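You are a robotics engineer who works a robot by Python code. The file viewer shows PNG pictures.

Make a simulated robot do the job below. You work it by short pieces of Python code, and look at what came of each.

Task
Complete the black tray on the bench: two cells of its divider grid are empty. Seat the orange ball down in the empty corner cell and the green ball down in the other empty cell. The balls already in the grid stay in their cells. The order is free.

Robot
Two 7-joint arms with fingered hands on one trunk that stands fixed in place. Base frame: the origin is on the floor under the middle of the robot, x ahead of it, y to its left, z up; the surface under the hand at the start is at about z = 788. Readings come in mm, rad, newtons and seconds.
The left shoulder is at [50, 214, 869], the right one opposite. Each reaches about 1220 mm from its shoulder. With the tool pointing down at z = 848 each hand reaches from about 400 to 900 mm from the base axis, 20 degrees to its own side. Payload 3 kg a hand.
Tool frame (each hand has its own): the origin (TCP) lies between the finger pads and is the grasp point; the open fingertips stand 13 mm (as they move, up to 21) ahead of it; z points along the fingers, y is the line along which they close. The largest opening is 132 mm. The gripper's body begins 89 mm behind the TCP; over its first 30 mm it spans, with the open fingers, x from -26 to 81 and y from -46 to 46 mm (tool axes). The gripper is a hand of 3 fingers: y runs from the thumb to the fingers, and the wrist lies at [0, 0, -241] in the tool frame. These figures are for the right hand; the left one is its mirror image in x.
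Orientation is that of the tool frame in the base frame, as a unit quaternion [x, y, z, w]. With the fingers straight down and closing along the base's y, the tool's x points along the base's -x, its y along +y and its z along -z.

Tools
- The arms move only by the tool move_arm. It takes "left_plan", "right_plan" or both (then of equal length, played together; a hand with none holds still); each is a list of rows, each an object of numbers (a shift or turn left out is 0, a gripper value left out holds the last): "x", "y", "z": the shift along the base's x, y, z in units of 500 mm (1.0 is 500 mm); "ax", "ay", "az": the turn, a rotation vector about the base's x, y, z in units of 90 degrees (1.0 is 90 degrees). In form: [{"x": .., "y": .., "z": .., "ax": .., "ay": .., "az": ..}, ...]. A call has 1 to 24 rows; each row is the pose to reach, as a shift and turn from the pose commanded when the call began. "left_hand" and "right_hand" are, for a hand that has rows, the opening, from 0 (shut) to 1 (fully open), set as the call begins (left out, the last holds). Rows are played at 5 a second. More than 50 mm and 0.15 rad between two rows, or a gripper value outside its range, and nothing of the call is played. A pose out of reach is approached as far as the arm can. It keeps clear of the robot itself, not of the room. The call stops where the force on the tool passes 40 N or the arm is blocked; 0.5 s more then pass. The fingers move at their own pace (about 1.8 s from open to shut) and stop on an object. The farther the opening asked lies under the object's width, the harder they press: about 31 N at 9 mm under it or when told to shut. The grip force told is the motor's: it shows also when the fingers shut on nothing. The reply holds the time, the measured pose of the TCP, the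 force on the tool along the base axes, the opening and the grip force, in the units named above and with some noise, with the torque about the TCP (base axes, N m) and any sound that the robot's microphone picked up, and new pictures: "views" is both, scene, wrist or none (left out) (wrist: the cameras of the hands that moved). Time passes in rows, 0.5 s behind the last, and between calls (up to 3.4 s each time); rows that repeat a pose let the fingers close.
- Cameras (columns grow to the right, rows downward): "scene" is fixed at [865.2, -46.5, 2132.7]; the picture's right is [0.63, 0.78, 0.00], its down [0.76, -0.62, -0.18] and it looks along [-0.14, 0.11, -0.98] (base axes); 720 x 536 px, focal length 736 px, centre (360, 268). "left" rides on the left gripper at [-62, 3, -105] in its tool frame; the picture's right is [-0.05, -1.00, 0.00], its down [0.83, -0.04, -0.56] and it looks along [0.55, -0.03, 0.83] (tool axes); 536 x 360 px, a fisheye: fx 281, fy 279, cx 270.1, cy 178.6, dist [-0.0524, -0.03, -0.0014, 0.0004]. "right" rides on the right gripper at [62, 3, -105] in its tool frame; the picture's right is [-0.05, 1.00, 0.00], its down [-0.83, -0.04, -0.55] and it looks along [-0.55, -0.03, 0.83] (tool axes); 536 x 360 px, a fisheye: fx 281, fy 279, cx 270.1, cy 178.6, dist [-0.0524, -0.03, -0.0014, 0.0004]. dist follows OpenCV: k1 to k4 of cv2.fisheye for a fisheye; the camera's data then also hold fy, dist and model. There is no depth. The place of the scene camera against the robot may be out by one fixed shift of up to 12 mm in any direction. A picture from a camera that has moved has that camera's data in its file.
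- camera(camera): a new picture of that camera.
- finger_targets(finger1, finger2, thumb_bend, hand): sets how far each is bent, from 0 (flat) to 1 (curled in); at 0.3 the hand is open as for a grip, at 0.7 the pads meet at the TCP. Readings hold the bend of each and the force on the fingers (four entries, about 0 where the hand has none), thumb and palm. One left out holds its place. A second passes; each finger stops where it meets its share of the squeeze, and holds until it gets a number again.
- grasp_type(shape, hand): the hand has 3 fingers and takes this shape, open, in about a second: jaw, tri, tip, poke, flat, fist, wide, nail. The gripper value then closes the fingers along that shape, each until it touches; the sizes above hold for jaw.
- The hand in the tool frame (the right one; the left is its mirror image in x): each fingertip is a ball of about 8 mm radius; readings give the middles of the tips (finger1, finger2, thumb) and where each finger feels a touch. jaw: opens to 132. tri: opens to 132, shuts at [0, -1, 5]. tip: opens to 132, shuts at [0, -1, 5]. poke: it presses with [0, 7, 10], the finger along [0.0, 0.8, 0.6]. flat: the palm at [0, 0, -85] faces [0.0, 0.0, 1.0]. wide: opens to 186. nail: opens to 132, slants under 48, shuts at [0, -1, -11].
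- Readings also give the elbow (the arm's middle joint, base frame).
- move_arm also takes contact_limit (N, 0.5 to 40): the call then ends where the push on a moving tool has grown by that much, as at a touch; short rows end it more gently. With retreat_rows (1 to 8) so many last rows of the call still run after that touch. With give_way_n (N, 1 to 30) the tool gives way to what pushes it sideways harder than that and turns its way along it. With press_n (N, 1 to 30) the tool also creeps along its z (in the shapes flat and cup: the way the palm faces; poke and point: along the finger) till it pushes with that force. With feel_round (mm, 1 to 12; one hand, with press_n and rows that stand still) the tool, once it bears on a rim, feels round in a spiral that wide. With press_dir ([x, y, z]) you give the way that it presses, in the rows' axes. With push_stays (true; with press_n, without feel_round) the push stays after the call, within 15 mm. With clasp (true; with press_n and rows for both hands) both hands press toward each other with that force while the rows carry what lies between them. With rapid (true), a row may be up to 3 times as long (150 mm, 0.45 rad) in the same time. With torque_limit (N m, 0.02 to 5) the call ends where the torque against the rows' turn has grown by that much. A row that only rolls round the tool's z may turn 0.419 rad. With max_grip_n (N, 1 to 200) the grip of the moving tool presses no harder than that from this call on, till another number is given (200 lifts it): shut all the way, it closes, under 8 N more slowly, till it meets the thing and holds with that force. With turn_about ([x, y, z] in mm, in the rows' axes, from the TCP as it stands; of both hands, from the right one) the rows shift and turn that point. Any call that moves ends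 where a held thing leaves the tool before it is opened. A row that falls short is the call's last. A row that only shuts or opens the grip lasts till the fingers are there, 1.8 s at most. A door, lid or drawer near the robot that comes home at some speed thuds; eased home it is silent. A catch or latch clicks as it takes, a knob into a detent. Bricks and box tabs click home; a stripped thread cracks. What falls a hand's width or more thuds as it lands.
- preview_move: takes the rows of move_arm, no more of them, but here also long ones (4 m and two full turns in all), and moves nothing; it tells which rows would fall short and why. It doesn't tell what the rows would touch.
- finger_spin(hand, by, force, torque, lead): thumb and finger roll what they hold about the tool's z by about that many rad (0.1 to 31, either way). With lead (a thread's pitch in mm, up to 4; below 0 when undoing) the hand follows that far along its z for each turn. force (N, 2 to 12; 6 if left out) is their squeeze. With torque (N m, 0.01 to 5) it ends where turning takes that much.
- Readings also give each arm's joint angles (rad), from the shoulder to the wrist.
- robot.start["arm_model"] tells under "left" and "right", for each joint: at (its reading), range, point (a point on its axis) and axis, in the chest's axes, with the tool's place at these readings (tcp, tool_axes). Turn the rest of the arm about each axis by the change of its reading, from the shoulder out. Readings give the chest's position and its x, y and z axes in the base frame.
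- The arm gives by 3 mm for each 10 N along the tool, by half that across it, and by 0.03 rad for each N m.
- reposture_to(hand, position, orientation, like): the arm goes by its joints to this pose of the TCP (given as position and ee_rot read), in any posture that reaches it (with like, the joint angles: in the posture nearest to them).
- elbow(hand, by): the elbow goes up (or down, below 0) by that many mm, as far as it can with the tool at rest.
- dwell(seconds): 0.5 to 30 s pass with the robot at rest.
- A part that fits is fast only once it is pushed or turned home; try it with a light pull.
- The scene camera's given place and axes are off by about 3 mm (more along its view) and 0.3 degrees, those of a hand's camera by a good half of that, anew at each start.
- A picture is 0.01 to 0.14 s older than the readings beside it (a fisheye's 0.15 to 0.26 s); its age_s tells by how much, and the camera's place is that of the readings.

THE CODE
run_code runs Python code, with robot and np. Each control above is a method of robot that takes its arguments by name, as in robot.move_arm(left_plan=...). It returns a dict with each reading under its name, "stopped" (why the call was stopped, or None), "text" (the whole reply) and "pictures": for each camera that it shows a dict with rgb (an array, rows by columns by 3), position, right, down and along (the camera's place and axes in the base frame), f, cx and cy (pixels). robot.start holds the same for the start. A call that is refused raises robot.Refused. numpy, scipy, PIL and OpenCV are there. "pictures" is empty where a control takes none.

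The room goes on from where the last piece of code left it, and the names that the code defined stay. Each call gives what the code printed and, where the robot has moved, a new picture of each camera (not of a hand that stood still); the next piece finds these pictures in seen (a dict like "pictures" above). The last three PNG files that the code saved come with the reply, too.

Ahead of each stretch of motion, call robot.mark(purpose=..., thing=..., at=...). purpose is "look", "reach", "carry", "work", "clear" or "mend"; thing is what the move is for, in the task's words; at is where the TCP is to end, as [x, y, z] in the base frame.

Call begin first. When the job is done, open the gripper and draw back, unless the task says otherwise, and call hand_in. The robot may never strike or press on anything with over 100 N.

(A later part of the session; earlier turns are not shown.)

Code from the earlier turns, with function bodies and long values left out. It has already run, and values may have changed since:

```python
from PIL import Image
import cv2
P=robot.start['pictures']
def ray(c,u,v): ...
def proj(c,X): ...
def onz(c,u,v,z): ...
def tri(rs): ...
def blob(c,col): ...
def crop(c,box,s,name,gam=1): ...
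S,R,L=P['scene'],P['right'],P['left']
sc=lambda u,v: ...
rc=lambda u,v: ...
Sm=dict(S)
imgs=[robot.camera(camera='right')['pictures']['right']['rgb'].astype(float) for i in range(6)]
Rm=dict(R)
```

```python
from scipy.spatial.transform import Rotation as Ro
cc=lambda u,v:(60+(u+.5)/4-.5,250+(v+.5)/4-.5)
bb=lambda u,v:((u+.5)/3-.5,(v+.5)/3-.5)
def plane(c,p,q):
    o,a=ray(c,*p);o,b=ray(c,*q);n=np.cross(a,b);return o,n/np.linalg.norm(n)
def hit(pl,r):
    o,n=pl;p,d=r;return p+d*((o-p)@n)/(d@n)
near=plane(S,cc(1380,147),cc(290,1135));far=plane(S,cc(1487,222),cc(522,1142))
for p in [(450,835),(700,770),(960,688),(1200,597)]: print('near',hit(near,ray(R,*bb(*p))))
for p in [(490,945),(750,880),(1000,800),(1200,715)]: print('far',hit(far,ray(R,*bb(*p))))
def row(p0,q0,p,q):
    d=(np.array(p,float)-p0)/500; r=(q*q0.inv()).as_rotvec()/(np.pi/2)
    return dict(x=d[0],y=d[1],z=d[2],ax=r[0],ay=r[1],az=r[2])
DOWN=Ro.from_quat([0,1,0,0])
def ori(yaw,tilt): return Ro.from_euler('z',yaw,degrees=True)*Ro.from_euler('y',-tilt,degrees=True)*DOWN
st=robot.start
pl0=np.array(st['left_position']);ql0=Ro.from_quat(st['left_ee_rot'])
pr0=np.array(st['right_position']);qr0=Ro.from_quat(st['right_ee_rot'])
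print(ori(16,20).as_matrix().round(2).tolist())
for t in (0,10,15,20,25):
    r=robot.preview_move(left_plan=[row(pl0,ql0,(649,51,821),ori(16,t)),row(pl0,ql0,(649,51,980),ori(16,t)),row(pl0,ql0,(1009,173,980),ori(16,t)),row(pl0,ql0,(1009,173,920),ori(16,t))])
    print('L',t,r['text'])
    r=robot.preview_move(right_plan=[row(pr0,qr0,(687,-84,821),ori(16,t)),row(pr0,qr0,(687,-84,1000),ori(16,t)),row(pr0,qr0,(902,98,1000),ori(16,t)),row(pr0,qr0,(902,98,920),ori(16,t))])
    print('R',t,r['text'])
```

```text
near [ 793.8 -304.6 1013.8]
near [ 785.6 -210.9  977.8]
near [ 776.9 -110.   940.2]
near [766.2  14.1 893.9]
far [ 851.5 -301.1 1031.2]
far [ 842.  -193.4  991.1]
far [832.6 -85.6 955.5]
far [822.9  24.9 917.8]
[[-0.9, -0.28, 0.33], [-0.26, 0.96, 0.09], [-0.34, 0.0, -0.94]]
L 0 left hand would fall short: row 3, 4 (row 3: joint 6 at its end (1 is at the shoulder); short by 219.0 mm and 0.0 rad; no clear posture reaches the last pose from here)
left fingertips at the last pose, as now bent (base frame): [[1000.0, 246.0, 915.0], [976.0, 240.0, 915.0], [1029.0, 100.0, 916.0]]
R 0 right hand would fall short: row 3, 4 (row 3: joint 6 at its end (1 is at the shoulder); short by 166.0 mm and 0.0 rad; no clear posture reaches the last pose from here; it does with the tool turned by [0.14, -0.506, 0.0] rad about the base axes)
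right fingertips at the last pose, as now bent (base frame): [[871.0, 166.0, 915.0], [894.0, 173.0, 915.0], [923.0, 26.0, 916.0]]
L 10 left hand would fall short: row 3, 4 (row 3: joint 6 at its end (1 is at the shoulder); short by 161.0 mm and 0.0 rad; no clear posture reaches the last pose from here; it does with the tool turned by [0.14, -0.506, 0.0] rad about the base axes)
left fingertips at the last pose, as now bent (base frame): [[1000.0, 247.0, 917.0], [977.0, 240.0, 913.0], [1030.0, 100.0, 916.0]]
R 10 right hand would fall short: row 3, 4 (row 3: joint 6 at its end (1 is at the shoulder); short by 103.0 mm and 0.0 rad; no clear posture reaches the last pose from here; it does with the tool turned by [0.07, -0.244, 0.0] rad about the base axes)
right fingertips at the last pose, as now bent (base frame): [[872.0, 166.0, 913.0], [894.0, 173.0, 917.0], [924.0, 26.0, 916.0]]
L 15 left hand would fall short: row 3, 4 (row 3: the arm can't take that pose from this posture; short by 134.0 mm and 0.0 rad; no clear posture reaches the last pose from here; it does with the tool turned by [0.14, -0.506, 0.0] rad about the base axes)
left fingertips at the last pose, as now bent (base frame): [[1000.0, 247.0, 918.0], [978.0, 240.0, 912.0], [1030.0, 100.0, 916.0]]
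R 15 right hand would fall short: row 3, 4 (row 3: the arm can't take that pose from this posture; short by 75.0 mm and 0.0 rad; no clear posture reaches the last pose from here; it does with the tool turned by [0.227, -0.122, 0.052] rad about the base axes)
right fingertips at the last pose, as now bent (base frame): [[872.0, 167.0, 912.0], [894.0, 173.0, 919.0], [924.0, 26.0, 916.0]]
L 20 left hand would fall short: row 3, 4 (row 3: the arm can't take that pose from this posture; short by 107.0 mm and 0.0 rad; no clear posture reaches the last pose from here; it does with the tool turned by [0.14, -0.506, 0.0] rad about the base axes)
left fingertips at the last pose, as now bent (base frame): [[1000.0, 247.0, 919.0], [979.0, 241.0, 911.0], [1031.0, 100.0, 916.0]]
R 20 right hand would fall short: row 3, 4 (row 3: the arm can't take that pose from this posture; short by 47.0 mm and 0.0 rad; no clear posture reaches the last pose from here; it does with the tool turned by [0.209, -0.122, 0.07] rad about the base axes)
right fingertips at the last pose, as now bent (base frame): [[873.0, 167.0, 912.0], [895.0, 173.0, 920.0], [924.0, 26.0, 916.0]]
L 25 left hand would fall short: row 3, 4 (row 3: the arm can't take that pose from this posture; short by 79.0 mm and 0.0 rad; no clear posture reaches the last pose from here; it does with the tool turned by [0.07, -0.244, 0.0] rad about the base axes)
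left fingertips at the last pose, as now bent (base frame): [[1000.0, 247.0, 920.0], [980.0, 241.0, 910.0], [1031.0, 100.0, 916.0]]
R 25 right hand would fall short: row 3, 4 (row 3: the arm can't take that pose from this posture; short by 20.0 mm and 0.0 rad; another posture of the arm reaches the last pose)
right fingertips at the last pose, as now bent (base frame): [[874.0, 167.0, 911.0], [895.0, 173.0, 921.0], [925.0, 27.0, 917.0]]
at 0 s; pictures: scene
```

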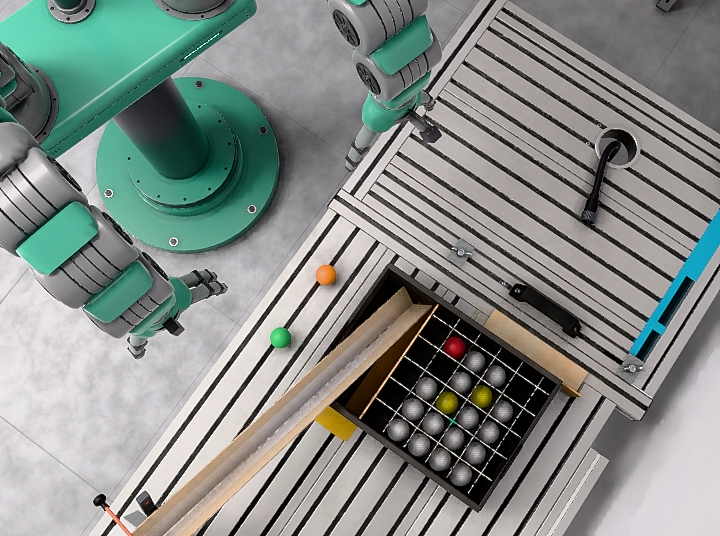

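```python
for t in (30,35,38,40,45):
  for z in (922,945,970):
    r=robot.preview_move(left_plan=[row(pl0,ql0,(649,51,821),ori(0,0)),row(pl0,ql0,(700,120,980),ori(0,t/2)),row(pl0,ql0,(850,173,980),ori(-2,t)),row(pl0,ql0,(1009,173,z),ori(-2,t))])
    print('L',t,z,r['text'].split('\n')[0])
for t in (20,25,28,30,35):
  for z in (922,945,970):
    r=robot.preview_move(right_plan=[row(pr0,qr0,(687,-84,821),ori(16,0)),row(pr0,qr0,(687,-84,1000),ori(16,t/2)),row(pr0,qr0,(800,40,1000),ori(20,t)),row(pr0,qr0,(902,98,z),ori(20,t))])
    print('R',t,z,r['text'].split('\n')[0])
print(r.keys())
```

```text
L 30 922 left hand would fall short: row 4 (row 4: the arm can't take that pose from this posture; short by 25.0 mm and 0.0 rad; no clear posture reaches the last pose from here; it does with the tool turned by [0.157, -0.192, 0.087] rad about the base axes)
L 30 945 left hand would fall short: row 4 (row 4: the arm can't take that pose from this posture; short by 29.0 mm and 0.0 rad; no clear posture reaches the last pose from here; it does with the tool turned by [0.157, -0.192, 0.087] rad about the base axes)
L 30 970 left hand would fall short: row 4 (row 4: the arm can't take that pose from this posture; short by 35.0 mm and 0.0 rad; no clear posture reaches the last pose from here; it does with the tool turned by [0.157, -0.192, 0.087] rad about the base axes)
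L 35 922 every row is in reach
L 35 945 every row is in reach
L 35 970 left hand would fall short: row 4 (row 4: the arm can't take that pose from this posture; short by 9.0 mm and 0.0 rad; no clear posture reaches the last pose from here; it does with the tool turned by [0.14, -0.192, 0.105] rad about the base axes)
L 38 922 every row is in reach
L 38 945 every row is in reach
L 38 970 every row is in reach
L 40 922 every row is in reach
L 40 945 every row is in reach
L 40 970 every row is in reach
L 45 922 every row is in reach
L 45 945 every row is in reach
L 45 970 every row is in reach
R 20 922 right hand would fall short: row 4 (row 4: the arm can't take that pose from this posture; short by 31.0 mm and 0.0 rad; no clear posture reaches the last pose from here; it does with the tool turned by [0.227, -0.122, 0.07] rad about the base axes)
R 20 945 right hand would fall short: row 4 (row 4: the arm can't take that pose from this posture; short by 35.0 mm and 0.0 rad; no clear posture reaches the last pose from here; it does with the tool turned by [0.227, -0.122, 0.07] rad about the base axes)
R 20 970 right hand would fall short: row 4 (row 4: the arm can't take that pose from this posture; short by 39.0 mm and 0.0 rad; no clear posture reaches the last pose from here; it does with the tool turned by [0.227, -0.122, 0.07] rad about the base axes)
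R 25 922 every row is in reach
R 25 945 every row is in reach
R 25 970 right hand would fall short: row 4 (row 4: the arm can't take that pose from this posture; short by 9.0 mm and 0.0 rad; no clear posture reaches the last pose from here; it does with the tool turned by [0.227, -0.122, 0.07] rad about the base axes)
R 28 922 every row is in reach
R 28 945 every row is in reach
R 28 970 every row is in reach
R 30 922 every row is in reach
R 30 945 every row is in reach
R 30 970 every row is in reach
R 35 922 every row is in reach
R 35 945 every row is in reach
R 35 970 every row is in reach
dict_keys(['stopped', 'text', 'every row is in reach', 'right fingertips at the last pose, as now bent (base frame)', 'pictures'])
at 0 s; pictures: scene
```

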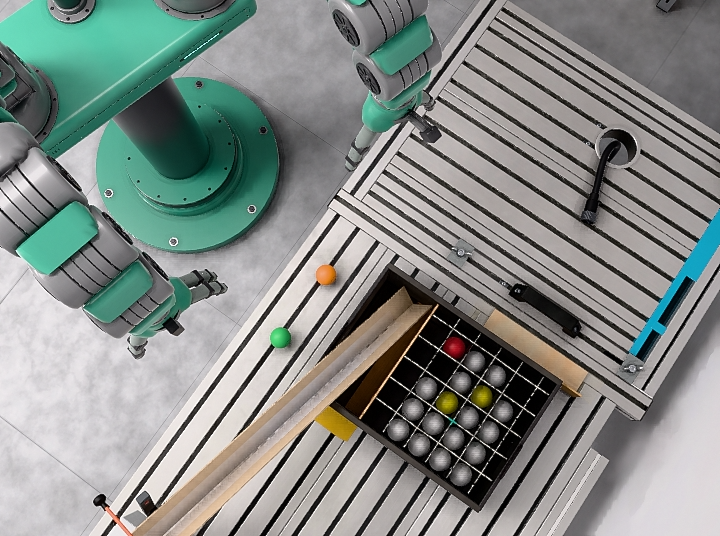

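```python
from scipy.interpolate import PchipInterpolator, CubicSpline
from scipy.spatial.transform import RotationSpline, Slerp
cmd={'left':(pl0.copy(),ql0),'right':(pr0.copy(),qr0)}
def path(h,wps,step=38,astep=0.11,ease=True):
    p0,q0=cmd[h]
    ps=np.array([p0]+[np.array(w[0],float) for w in wps]);qs=Ro.concatenate([q0]+[w[1] for w in wps])
    seg=[max(np.linalg.norm(ps[i+1]-ps[i])/step,(qs[i+1]*qs[i].inv()).magnitude()/astep,1e-3) for i in range(len(wps))]
    s=np.r_[0,np.cumsum(seg)]
    f=PchipInterpolator(s,ps) if len(wps)>1 else (lambda t:p0+(ps[1]-p0)*t/s[-1])
    g=Slerp(s,qs)
    n=int(np.ceil(s[-1]))+(2 if ease else 0)
    w=np.ones(n)
    if ease and n>=4: w[0]=.45;w[1]=.85;w[-1]=.35;w[-2]=.75
    ts=np.minimum(np.cumsum(w)/w.sum()*s[-1],s[-1])
    return [(np.array(f(t)),g(t)) for t in ts]
def rows(h,pts):
    p0,q0=cmd[h];return [row(p0,q0,p,q) for p,q in pts]
def show(r,h):
    for k in ('position','ee_rot','ft_force','width','gripper_force','bend','finger forces','fingertips'):
        print(h,k,r.get(h+'_'+k))
    print('stopped',r['stopped'], [l for l in r['text'].split('\n') if 'sound' in l.lower() or 'heard' in l.lower()])
def go(h,pts,**kw):
    r=robot.move_arm(**{h+'_plan':rows(h,pts)},**kw)
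    if r['stopped']: cmd[h]=(np.array(r[h+'_position']),Ro.from_quat(r[h+'_ee_rot']))
    else: cmd[h]=pts[-1]
    show(r,h);return r
BO=np.array([649,51,816.5]);qo=ori(0,15);axo=qo.as_matrix()[:,2]
pre=BO-axo*80
pts=path('left',[((605,110,985),ori(1,10)),(pre,qo)])
print(len(pts),robot.preview_move(left_plan=rows('left',pts))['text'])
robot.mark(purpose='reach',thing='orange ball',at=list(BO-axo*10))
r=go('left',pts,left_hand=0.52)
print(r['text'])
```

```text
10 every row is in reach
left fingertips at the last pose, as now bent (base frame): [[641.0, 124.0, 892.0], [617.0, 124.0, 886.0], [629.0, -25.0, 890.0]]
left position [628.5, 49.4, 894.6]
left ee_rot [0.0, 0.992, 0.003, 0.129]
left ft_force [-0.1, 0.9, -0.4]
left width 69.2
left gripper_force 0.0
left bend [0.49, 0.49, 0.5]
left finger forces [0.0, 0.0, 0.0, 0.0, 0.1, 0.0]
left fingertips [[-12.0, 42.4, 5.3], [12.5, 41.3, 6.0], [-0.1, -43.0, 4.6]]
stopped None []
t: 2.4
left_position: [628.5, 49.4, 894.6]
left_ee_rot: [0.0, 0.992, 0.003, 0.129]
left_ft_force: [-0.1, 0.9, -0.4]
left_moment: [0.01, 0.0, 0.01]
left_width: 69.2
left_gripper_force: 0.0
left_shape: jaw
left_bend: [0.49, 0.49, 0.5]
left_finger forces: [0.0, 0.0, 0.0, 0.0, 0.1, 0.0]
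left_fingertips: [[-12.0, 42.4, 5.3], [12.5, 41.3, 6.0], [-0.1, -43.0, 4.6]]
left_joint angles: [-0.257, 0.162, -0.084, 0.44, 0.093, 0.216, 1.855]
left_elbow: [379.2, 85.0, 1341.4]
right_position: [605.4, -174.1, 1075.8]
right_ee_rot: [-0.038, 0.999, 0.0, 0.0]
right_ft_force: [-0.4, -0.2, 0.1]
right_moment: [-0.02, -0.01, 0.01]
right_width: 131.7
right_gripper_force: 0.0
right_shape: jaw
right_bend: [0.3, 0.3, 0.3]
right_finger forces: [0.0, 0.0, 0.0, 0.0, 0.1, 0.0]
right_fingertips: [[13.0, 74.7, 5.5], [-11.8, 73.8, 5.1], [-0.1, -75.7, 3.8]]
right_joint angles: [-0.061, 0.143, -0.007, 0.291, 0.012, 0.517, -1.578]
right_elbow: [362.7, -190.8, 1425.9]
left joints allow a turn about the tool's z of: [5.411, -1.571]
chest position: [-1.2, -0.6, 953.0]
chest axes: [[1.0, 0.0, 0.0], [0.0, 1.0, 0.0], [0.0, 0.0, 1.0]]
at 2 s; pictures: scene, left
```

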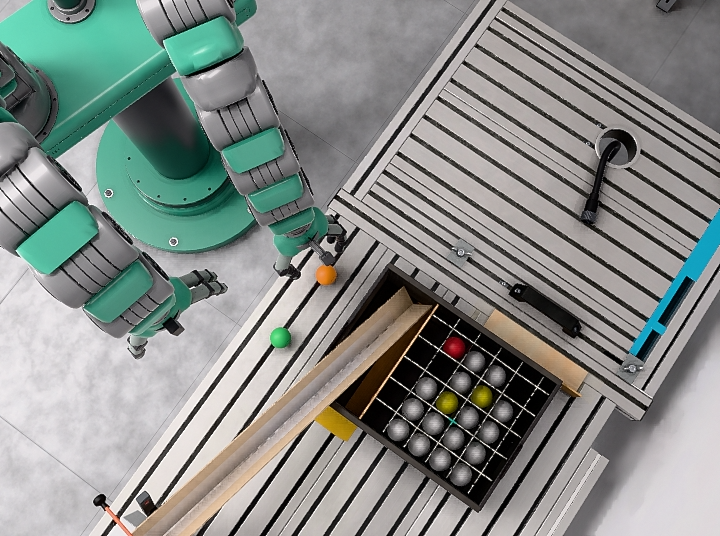

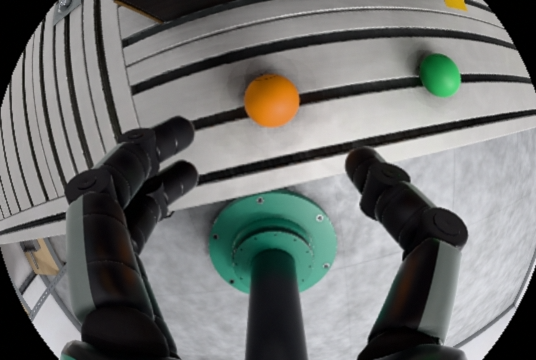

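```python
from scipy.optimize import least_squares
from scipy import ndimage as ndi
def sph(c,col,guess,rmax=45):
    a=c['rgb'].astype(float)
    ch={'o':(a[...,0]-a[...,2])/(a.sum(2)+60),'g':(a[...,1]-a[...,0])/(a.sum(2)+60)}[col]
    pts=[]
    for an in np.linspace(0,2*np.pi,72,endpoint=False):
        t=np.arange(0,rmax,.2);u=guess[0]+t*np.cos(an);v=guess[1]+t*np.sin(an)
        raw={'o':a[...,0]-a[...,2],'g':a[...,1]-a[...,0]}[col]
        pr=ndi.map_coordinates(raw,[v,u],order=1,mode='nearest')
        gr=ndi.gaussian_filter1d(pr,3,order=1);i=gr.argmin()
        pts.append((u[i],v[i]))
    D=np.array([ray(c,*p)[1] for p in pts]);d0=ray(c,*guess)[1]
    def res(x):
        d=x[:3]/np.linalg.norm(x[:3]);return np.r_[(np.arccos(D@d)-x[3])*c['f'],np.linalg.norm(x[:3])-1]
    s=least_squares(res,np.r_[d0,np.median(np.arccos(D@d0))],loss='soft_l1',f_scale=.3)
    return (np.array(c['position']),s.x[:3]/np.linalg.norm(s.x[:3])),s.x[3],np.median(abs(s.fun))
L1=seen['left']
for col,gs in (('o',[(L1,(272,100),40),(L,(405,45),20),(R,(417,106),20),(Sm,(325.6,274.5),16)]),('g',[(L1,(440,75),35),(L,(470,52),20),(R,(331,122),20),(Sm,(280,337),16)])):
    F=[sph(c,col,g,rm) for c,g,rm in gs]
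    X,e=tri([f[0] for f in F[:3]]);print(col,X,np.round(e,1))
    print([ (round(float(np.sin(f[1])*np.linalg.norm(X-f[0][0])),2),round(float(f[2]),2)) for f in F])
    for f in F:
        o,d=f[0];print('  on z',o+d*(X[2]-o[2])/d[2])
```

```text
o [649.6  50.  815.5] [1.6 0.9 0.8]
[(18.82, 0.12), (18.49, 0.18), (18.1, 0.43), (18.36, 0.07)]
  on z [650.5  48.7 815.5]
  on z [649.   50.7 815.5]
  on z [649.4  50.9 815.5]
  on z [644.7  50.6 815.5]
g [688.2 -85.1 817.3] [1.  1.2 0.2]
[(18.3, 0.13), (17.83, 0.18), (18.11, 0.12), (18.03, 0.08)]
  on z [688.9 -86.  817.3]
  on z [687.3 -84.  817.3]
  on z [688.5 -85.1 817.3]
  on z [683.4 -83.6 817.3]
at 2 s; pictures: none, as the robot has not moved
```

```python
BO=np.array([650,49.5,816.])
g=BO-axo*4.5+np.array([0,2,0])
robot.mark(purpose='reach',thing='orange ball',at=list(g))
r=go('left',path('left',[(g,qo)],step=30))
if not r['stopped']:
    r=go('left',[(g,qo)],left_hand=0.0,max_grip_n=10)
    print(r['text'])
```

```text
left position [648.4, 50.8, 820.4]
left ee_rot [0.001, 0.992, 0.0, 0.128]
left ft_force [-0.5, -0.3, -0.3]
left width 69.2
left gripper_force 0.1
left bend [0.49, 0.49, 0.5]
left finger forces [0.0, 0.1, 0.1, 0.0, 0.1, 0.0]
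left fingertips [[-12.0, 42.4, 5.3], [12.5, 41.3, 6.0], [-0.1, -43.0, 4.6]]
stopped None []
left position [648.4, 50.7, 820.5]
left ee_rot [0.001, 0.992, 0.001, 0.129]
left ft_force [0.2, 0.5, 1.3]
left width 28.8
left gripper_force 9.2
left bend [0.6, 0.61, 0.62]
left finger forces [5.7, 4.7, 0.1, 0.0, 10.5, 0.0]
left fingertips [[-11.8, 24.7, 4.8], [11.6, 24.0, 4.6], [0.1, -23.0, 3.7]]
stopped None []
t: 6.0
left_position: [648.4, 50.7, 820.5]
left_ee_rot: [0.001, 0.992, 0.001, 0.129]
left_ft_force: [0.2, 0.5, 1.3]
left_mean force: [0.02, -0.07, -0.06]
left_moment: [-0.01, -0.02, -0.01]
left_width: 28.8
left_gripper_force: 9.2
left_shape: jaw
left_bend: [0.6, 0.61, 0.62]
left_finger forces: [5.7, 4.7, 0.1, 0.0, 10.5, 0.0]
left_fingertips: [[-11.8, 24.7, 4.8], [11.6, 24.0, 4.6], [0.1, -23.0, 3.7]]
left_touch: [[-9.5, 19.4, 3.7], [8.4, 18.1, 5.0], [-0.3, -16.2, 4.1]]
left_joint angles: [-0.239, 0.211, -0.089, 0.44, 0.105, 0.168, 1.845]
left_elbow: [419.3, 76.7, 1287.2]
right_position: [605.4, -174.1, 1075.8]
right_ee_rot: [-0.038, 0.999, 0.0, 0.0]
right_ft_force: [0.2, -0.1, -0.1]
right_mean force: [0.14, -0.11, -0.11]
right_moment: [0.0, 0.03, -0.02]
right_width: 131.7
right_gripper_force: 0.0
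right_shape: jaw
right_bend: [0.3, 0.3, 0.3]
right_finger forces: [0.0, 0.1, 0.1, 0.0, 0.1, 0.0]
right_fingertips: [[13.0, 74.7, 5.5], [-11.8, 73.8, 5.1], [-0.1, -75.7, 3.8]]
right_joint angles: [-0.061, 0.143, -0.007, 0.291, 0.012, 0.517, -1.578]
right_elbow: [362.7, -190.8, 1425.9]
left joints allow a turn about the tool's z of: [5.411, -1.571]
chest position: [-1.2, -0.6, 953.0]
chest axes: [[1.0, 0.0, 0.0], [0.0, 1.0, 0.0], [0.0, 0.0, 1.0]]
at 6 s; pictures: scene, left
```

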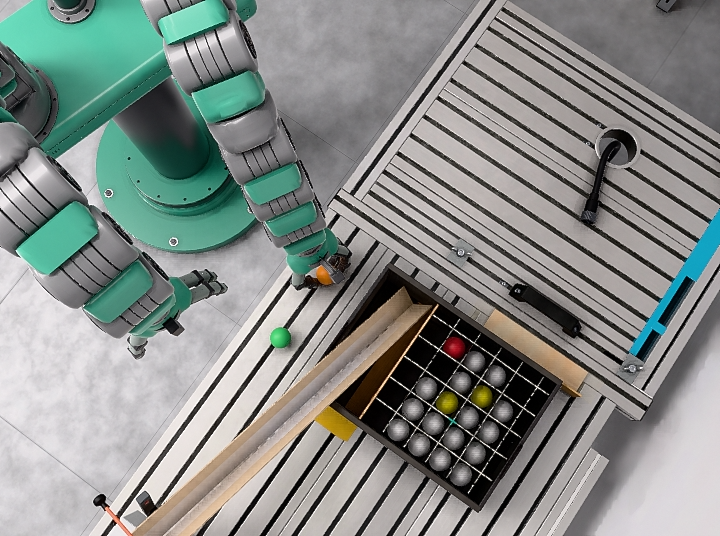

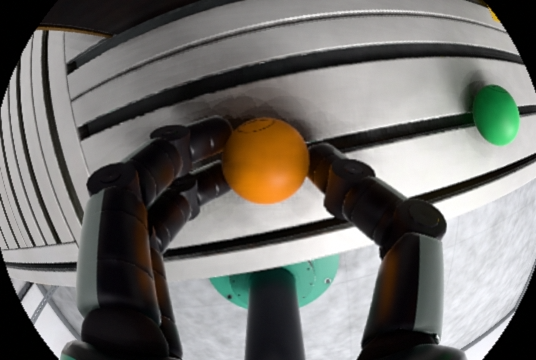

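```python
L2=seen['left']
f=sph(L2,'o',(265,160),55);o,d=f[0];X=o+d*18.5/np.sin(f[1])
pL=np.array(r['left_position']);qL=Ro.from_quat(r['left_ee_rot'])
print(X,qL.inv().apply(X-pL))
# grid fit in scene, at z=905
gray=Sm['rgb'].astype(float).min(2)
def gridpts(x,z):
    cx,cy,a,p1,p2=x;e1=np.array([np.cos(a),np.sin(a),0]);e2=np.array([-np.sin(a),np.cos(a),0]);C=np.array([cx,cy,z])
    return C,e1*p1,e2*p2
def lines(x,z):
    C,e1,e2=gridpts(x,z);out=[]
    for i in range(-2,3):
        for t in np.linspace(-1.9,3.3,160): out.append(C+e1*i+e2*t)
    for j in range(-1,4):
        for t in np.linspace(-2.9,2.4,160): out.append(C+e1*t+e2*j)
    return np.array(out)
from scipy.optimize import minimize
th=cv2.morphologyEx(gray,cv2.MORPH_TOPHAT,np.ones((5,5)));th=ndi.gaussian_filter(th,.7)
def cost(x):
    uv=proj(Sm,lines([x[0],x[1],x[2]/100,x[3],x[4]],905));return -ndi.map_coordinates(th,[uv[:,1],uv[:,0]],order=1).mean()
c0=onz(S,*sc(610,724),905)
s=minimize(cost,[c0[0],c0[1],28,42.3,42.3],method='Powell');print(s.x.round(2).tolist(),s.fun)
gx=[s.x[0],s.x[1],s.x[2]/100,s.x[3],s.x[4]]
C,e1,e2=gridpts(gx,905)
print('corner',C+1.5*e1+2.5*e2,'edge',C-1.5*e1+1.5*e2)
def overlay(c,X,box,s,name,gam=.6,ex=None):
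    a=((c['rgb']/255.)**gam*255).astype(np.uint8)
    im=np.array(Image.fromarray(a).crop(box).resize(((box[2]-box[0])*s,(box[3]-box[1])*s),Image.BICUBIC))
    for XX,col,rr in ((X,(255,0,255),1),(ex,(0,255,0),4)):
        if XX is None: continue
        for u,v in proj(c,XX): cv2.circle(im,(int((u-box[0]+.5)*s),int((v-box[1]+.5)*s)),rr,col,-1)
    Image.fromarray(im).save(name)
overlay(Sm,lines(gx,905)[::4],(370,290,570,500),6,'a.png',ex=[C+1.5*e1+2.5*e2,C-1.5*e1+1.5*e2])
off=np.array([5,-1,0])
overlay(Rm,lines(gx,905)[::4]+off,(320,230,420,330),12,'b.png')
```

```text
[649.7  52.7 822. ] [-1.6  2.  -1.1]
[979.92, 54.38, 27.71, 41.63, 41.95] -97.84380286972893
corner [1011.3  172.3  905. ] edge [902.6  97.8 905. ]
at 6 s; pictures: a.png, b.png
```

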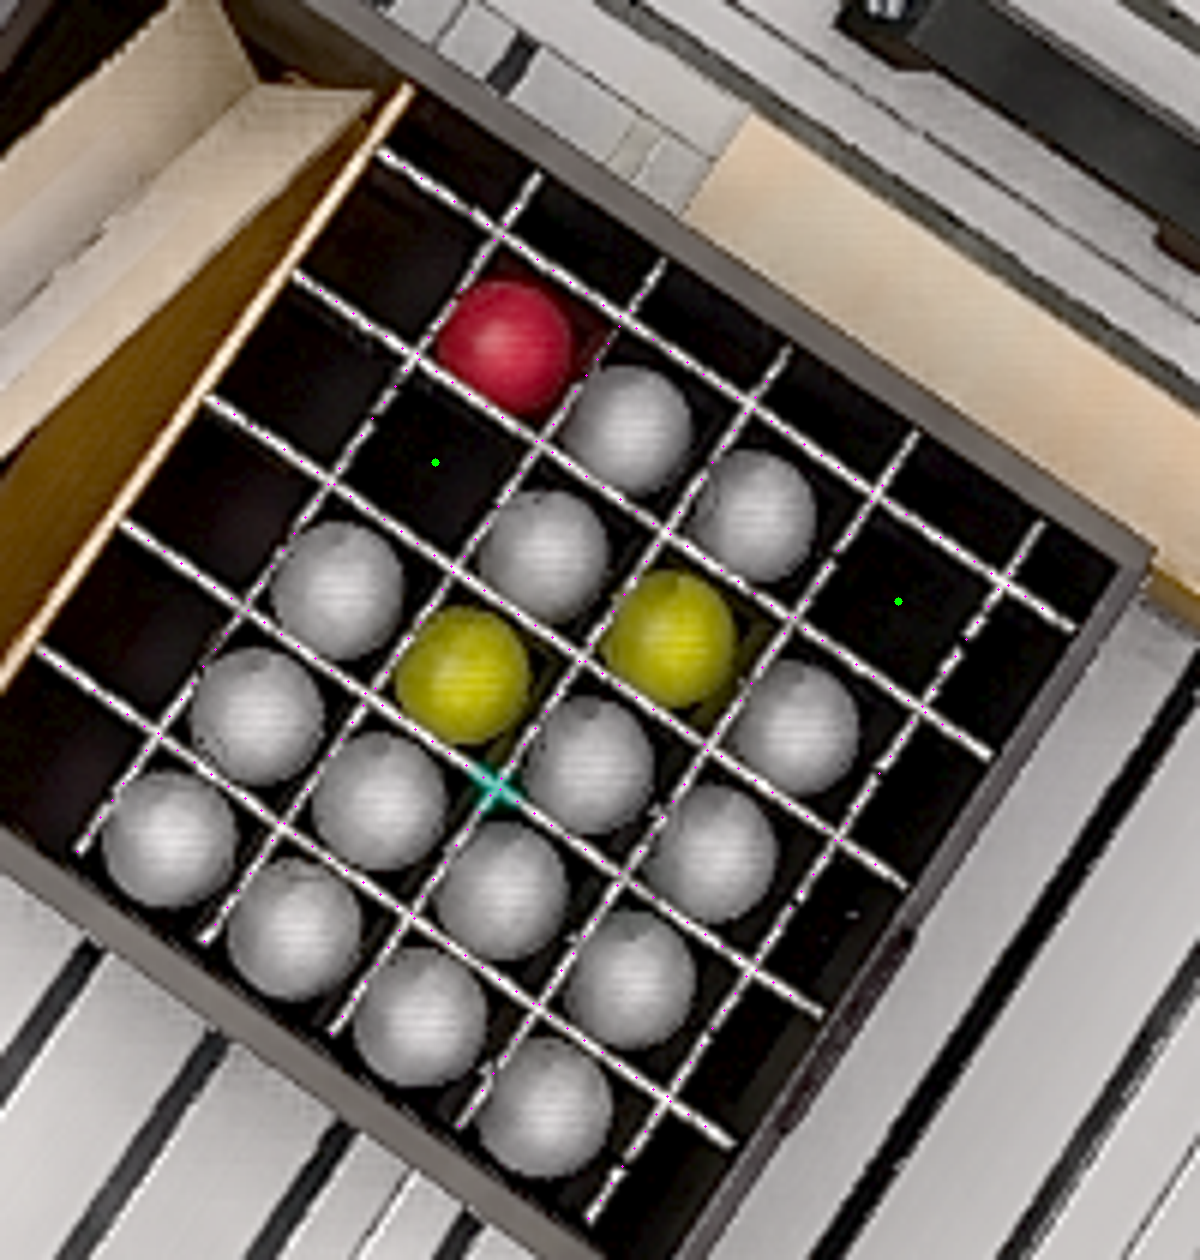

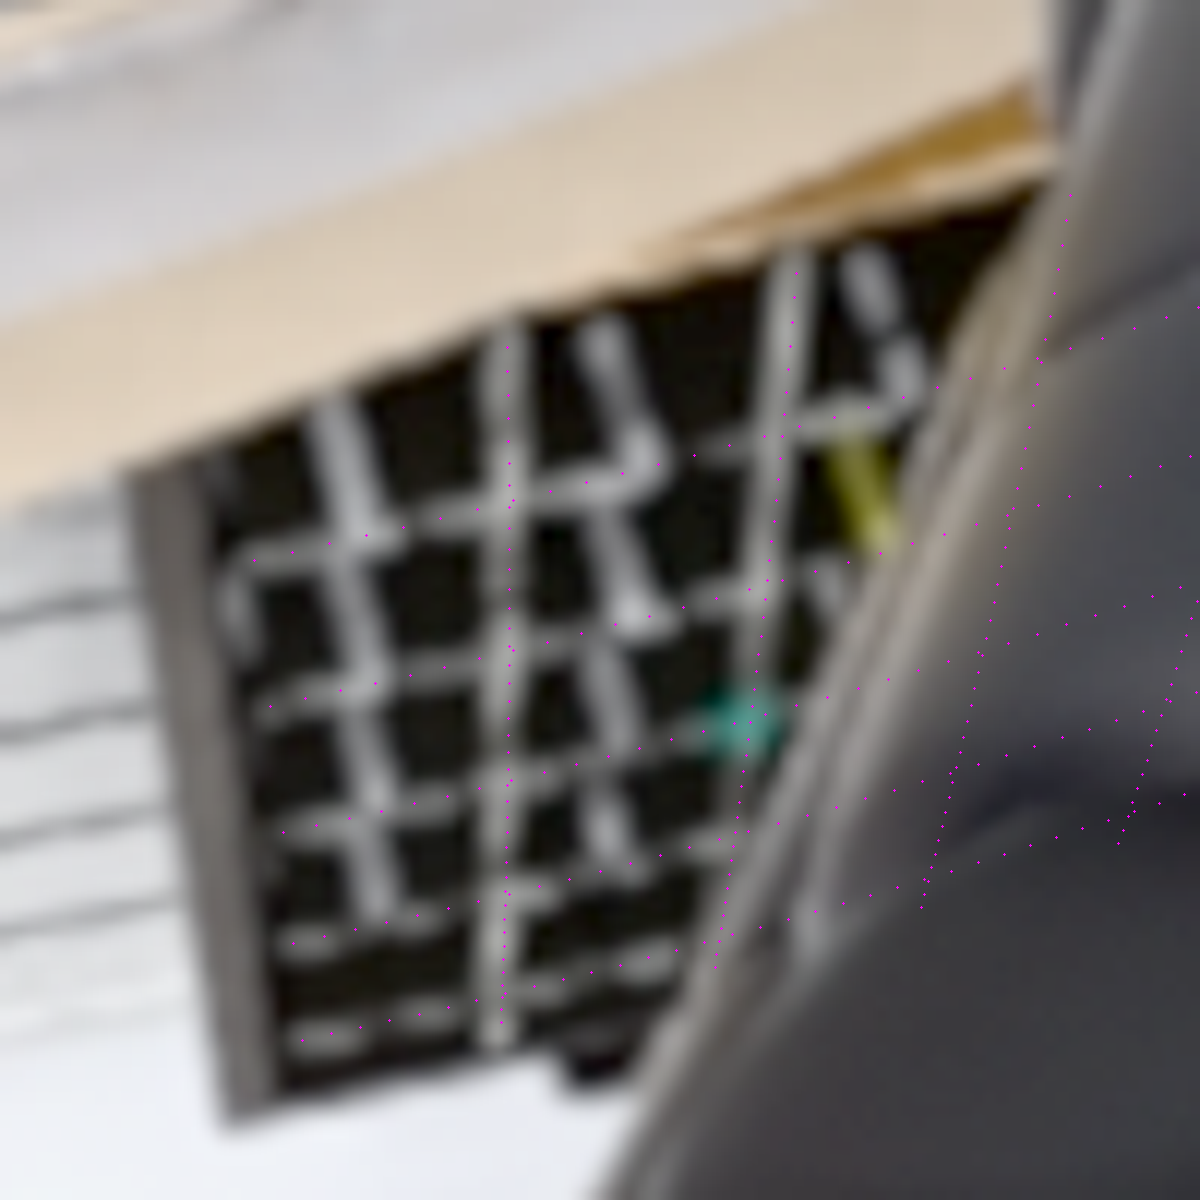

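```python
CO=C+1.5*e1+2.5*e2+off;CE=C-1.5*e1+1.5*e2+off
bt=np.array([0,2,3.5])
qc=ori(-2,39)*Ro.from_euler('z',12,degrees=True)
tips=np.array(r['left_fingertips']);print('tips rel ball',qc.apply(tips-bt))
def tcp_for(ball,q,bt): return np.array(ball)-q.apply(bt)
hov=tcp_for(CO+[0,0,48],qc,bt)
sl=Slerp([0,1],Ro.concatenate([qo,qc]))
pts=path('left',[((650,55,895),sl(.1)),((695,85,962),sl(.35)),((830,135,980),sl(.75)),((960,163,972),sl(1)),(hov,qc)],step=38)
pv=robot.preview_move(left_plan=rows('left',pts+[(tcp_for(CO+[0,0,14],qc,bt),qc)]))['text'];print(len(pts),pv)
for p,q in pts: print(p,end=' ')
if 'every row' in pv:
    robot.mark(purpose='carry',thing='orange ball',at=list(tcp_for(CO+[0,0,14],qc,bt)))
    r=go('left',pts)
```

```text
tips rel ball [[ 14.1  19.3   9.2]
 [ -3.7  24.1  -5.1]
 [ -4.8 -24.3  -3.5]]
16 every row is in reach
left fingertips at the last pose, as now bent (base frame): [[1030.0, 190.0, 928.0], [1012.0, 194.0, 913.0], [1011.0, 146.0, 915.0]]
[648.9  51.7 837.1] [649.3  52.9 867.1] [650.3  55.5 899. ] [663.3  65.4 931.7] [686.3  80.1 957.3] [710.7  92.7 966.6] [741.  105.5 972.8] [775.1 118.  977.2] [810.2 129.3 979.6] [843.6 138.6 979.9] [877.2 147.  978.8] [911.1 154.4 976.7] [944.8 160.6 973.6] [977.9 165.5 968.4] [1002.3  168.4  959.9] [1013.7  169.5  955.5] left position [1013.5, 168.1, 955.4]
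left ee_rot [0.114, 0.936, 0.03, 0.332]
left ft_force [-0.2, 0.0, -0.4]
left width 29.5
left gripper_force 10.0
left bend [0.6, 0.61, 0.62]
left finger forces [5.8, 4.9, 0.0, 0.1, 10.3, 0.0]
left fingertips [[-11.8, 24.7, 4.8], [11.6, 24.0, 4.6], [0.1, -23.0, 3.7]]
stopped None []
at 10 s; pictures: scene, left
```

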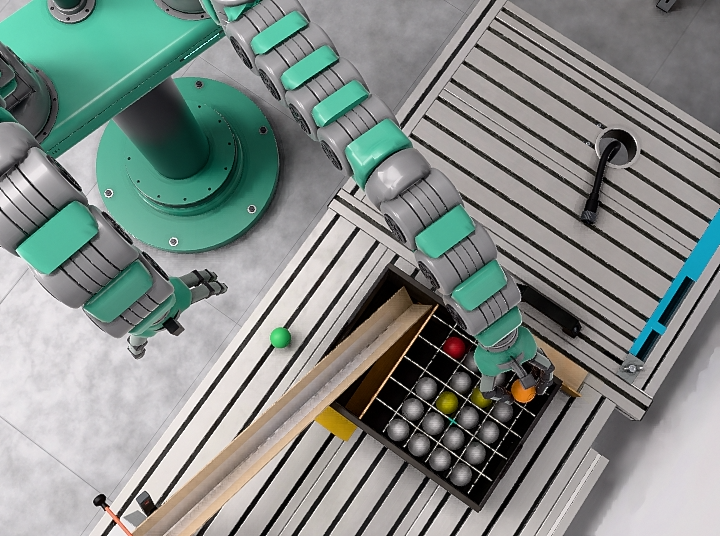

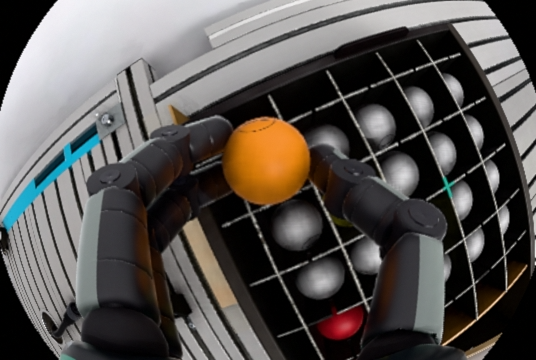

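```python
L3=seen['left'];S3=seen['scene']
def gridfit(c,x0,maskfn,k=9):
    g=c['rgb'].astype(float).min(2)
    th=cv2.morphologyEx(g,cv2.MORPH_TOPHAT,np.ones((k,k)))
    base=lines(gx,905)
    uv=proj(c,base+x0);m=maskfn(uv)
    x=np.array(x0,float)
    for sg in (2.5,1.2,.8):
        t=ndi.gaussian_filter(th,sg)
        def cost(x):
            uv=proj(c,base[m]+x);return -ndi.map_coordinates(t,[uv[:,1],uv[:,0]],order=1).mean()
        s=minimize(cost,x,method='Nelder-Mead',options=dict(initial_simplex=np.vstack([x,x+np.eye(3)*1.5])));x=s.x
    return x,s.fun
def polymask(polys,shape=(360,536)):
    M=np.ones(shape,np.uint8)
    for p in polys: cv2.fillPoly(M,[np.array(p,np.int32)],0)
    def f(uv):
        u=uv.round().astype(int);ok=(u[:,0]>2)&(u[:,0]<shape[1]-2)&(u[:,1]>2)&(u[:,1]<shape[0]-2)
        return ok&(M[u[:,1].clip(0,shape[0]-1),u[:,0].clip(0,shape[1]-1)]>0)
    return f
mk=polymask([[(80,360),(80,160),(210,108),(290,110),(340,140),(450,205),(450,360),(355,360),(375,245),(300,205),(230,210),(190,360)]])
x,fv=gridfit(L3,off,mk);print(x,fv)
overlay(L3,lines(gx,905)[::4]+x,(150,20,536,360),4,'a.png',ex=[CO-off+x])
pL=np.array(r['left_position']);qL=Ro.from_quat(r['left_ee_rot']);print('ball by tcp',pL+qL.apply(bt))
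f1=sph(L3,'o',(265,160),55);f2=sph(S3,'o',(524,390),16);o,d=f2[0]
print(tri([f1[0],(o+off,d)]), 'scene ball on z',o+off+d*(953-o[2])/d[2],'wrist',f1[0][0]+f1[0][1]*(953-f1[0][0][2])/f1[0][1][2])
```

```text
[6.2 2.5 2.4] -92.88169667909722
ball by tcp [1016.1  170.   952.9]
(array([1025.8,  177. ,  881.7]), [np.float64(0.47987852570425377), np.float64(0.47987852570449463)]) scene ball on z [1016.5  163.9  953. ] wrist [1014.3  170.6  953. ]
at 10 s; pictures: a.png
```

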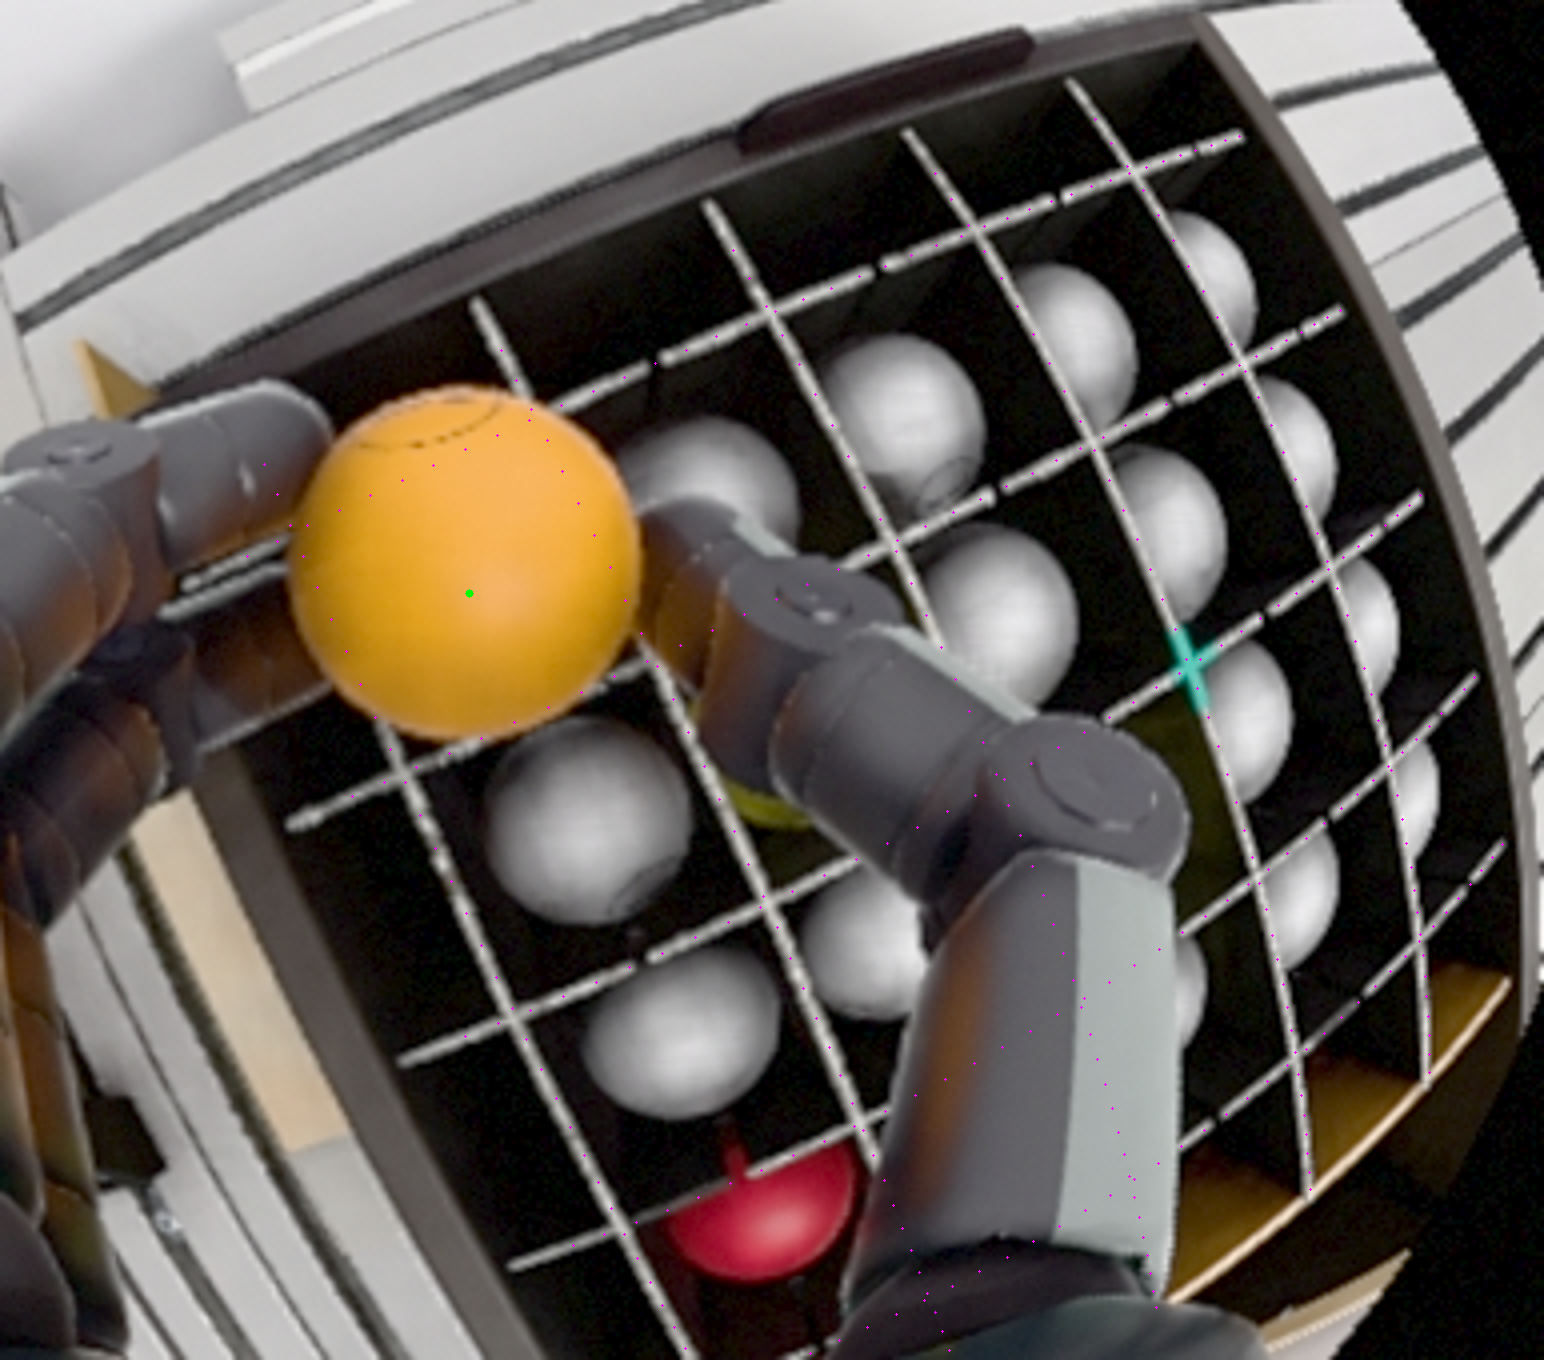

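```python
tgt=np.array(r['left_position'])+np.array([2,5,0]);tgt[2]=tcp_for([0,0,921],qc,bt)[2]
print(tgt)
p0=cmd['left'][0]
pts=[(p0+(tgt-p0)*np.array([a,a,b]),qc) for a,b in ((.5,.2),(.85,.45),(1,.7),(1,.88),(1,1))]
robot.mark(purpose='carry',thing='orange ball',at=list(tgt))
r=go('left',pts,contact_limit=3)
```

```text
[1015.5  173.1  923.5]
left position [1015.3, 171.5, 924.5]
left ee_rot [0.115, 0.935, 0.03, 0.334]
left ft_force [-0.1, 0.5, 2.4]
left width 29.4
left gripper_force 10.2
left bend [0.6, 0.61, 0.62]
left finger forces [5.7, 7.7, 0.0, 0.1, 10.5, 0.0]
left fingertips [[-12.7, 23.7, 4.3], [11.6, 24.0, 4.6], [0.1, -23.0, 3.7]]
stopped None []
at 11 s; pictures: scene, left
```

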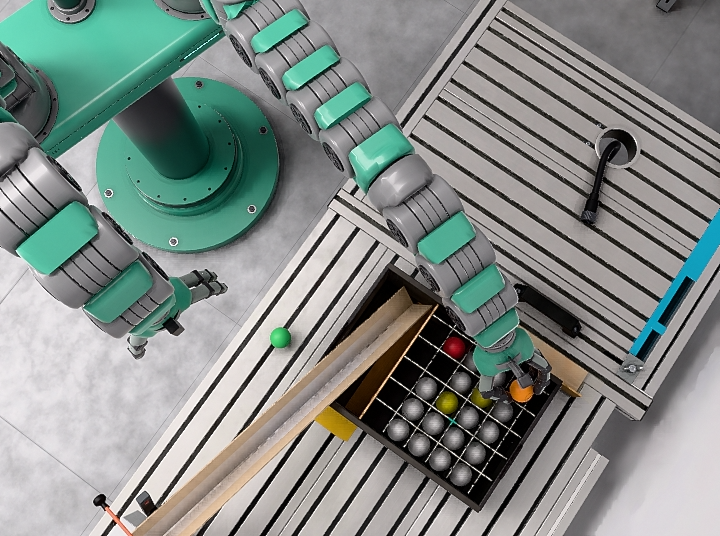

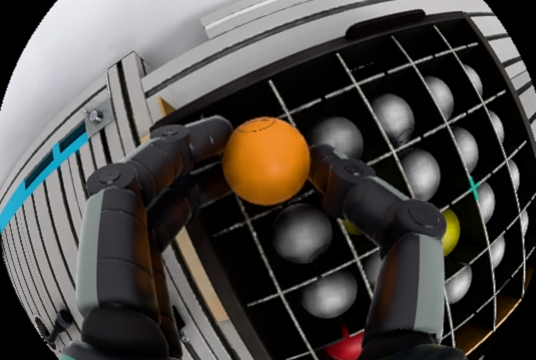

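```python
print(r.get('left_touch'))
L4=seen['left'];S4=seen['scene']
x,fv=gridfit(L4,np.array([6.2,2.5,2.4]),mk);print(x,fv,'cell',CO-off+x)
overlay(L4,lines(gx,905)[::4]+x,(150,20,536,360),4,'a.png',ex=[CO-off+x])
pL=np.array(r['left_position']);qL=Ro.from_quat(r['left_ee_rot']);B=pL+qL.apply(bt);print('ball by tcp',B)
f1=sph(L4,'o',(265,160),55);print('wrist',f1[0][0]+f1[0][1]*(B[2]-f1[0][0][2])/f1[0][1][2])
overlay(S4,lines(gx,905)[::4],(470,340,570,440),10,'b.png',ex=[CO-off+[0,0,B[2]-905]])
```

```text
[[-9.3, 18.9, 4.0], [11.0, 19.0, 7.6], [-0.4, -17.7, 4.8]]
[ 5.4  2.9 -0.3] -97.78101242035657 cell [1016.7  175.2  904.7]
ball by tcp [1017.9  173.4  922.1]
wrist [1016.4  173.9  922.1]
at 11 s; pictures: a.png, b.png
```

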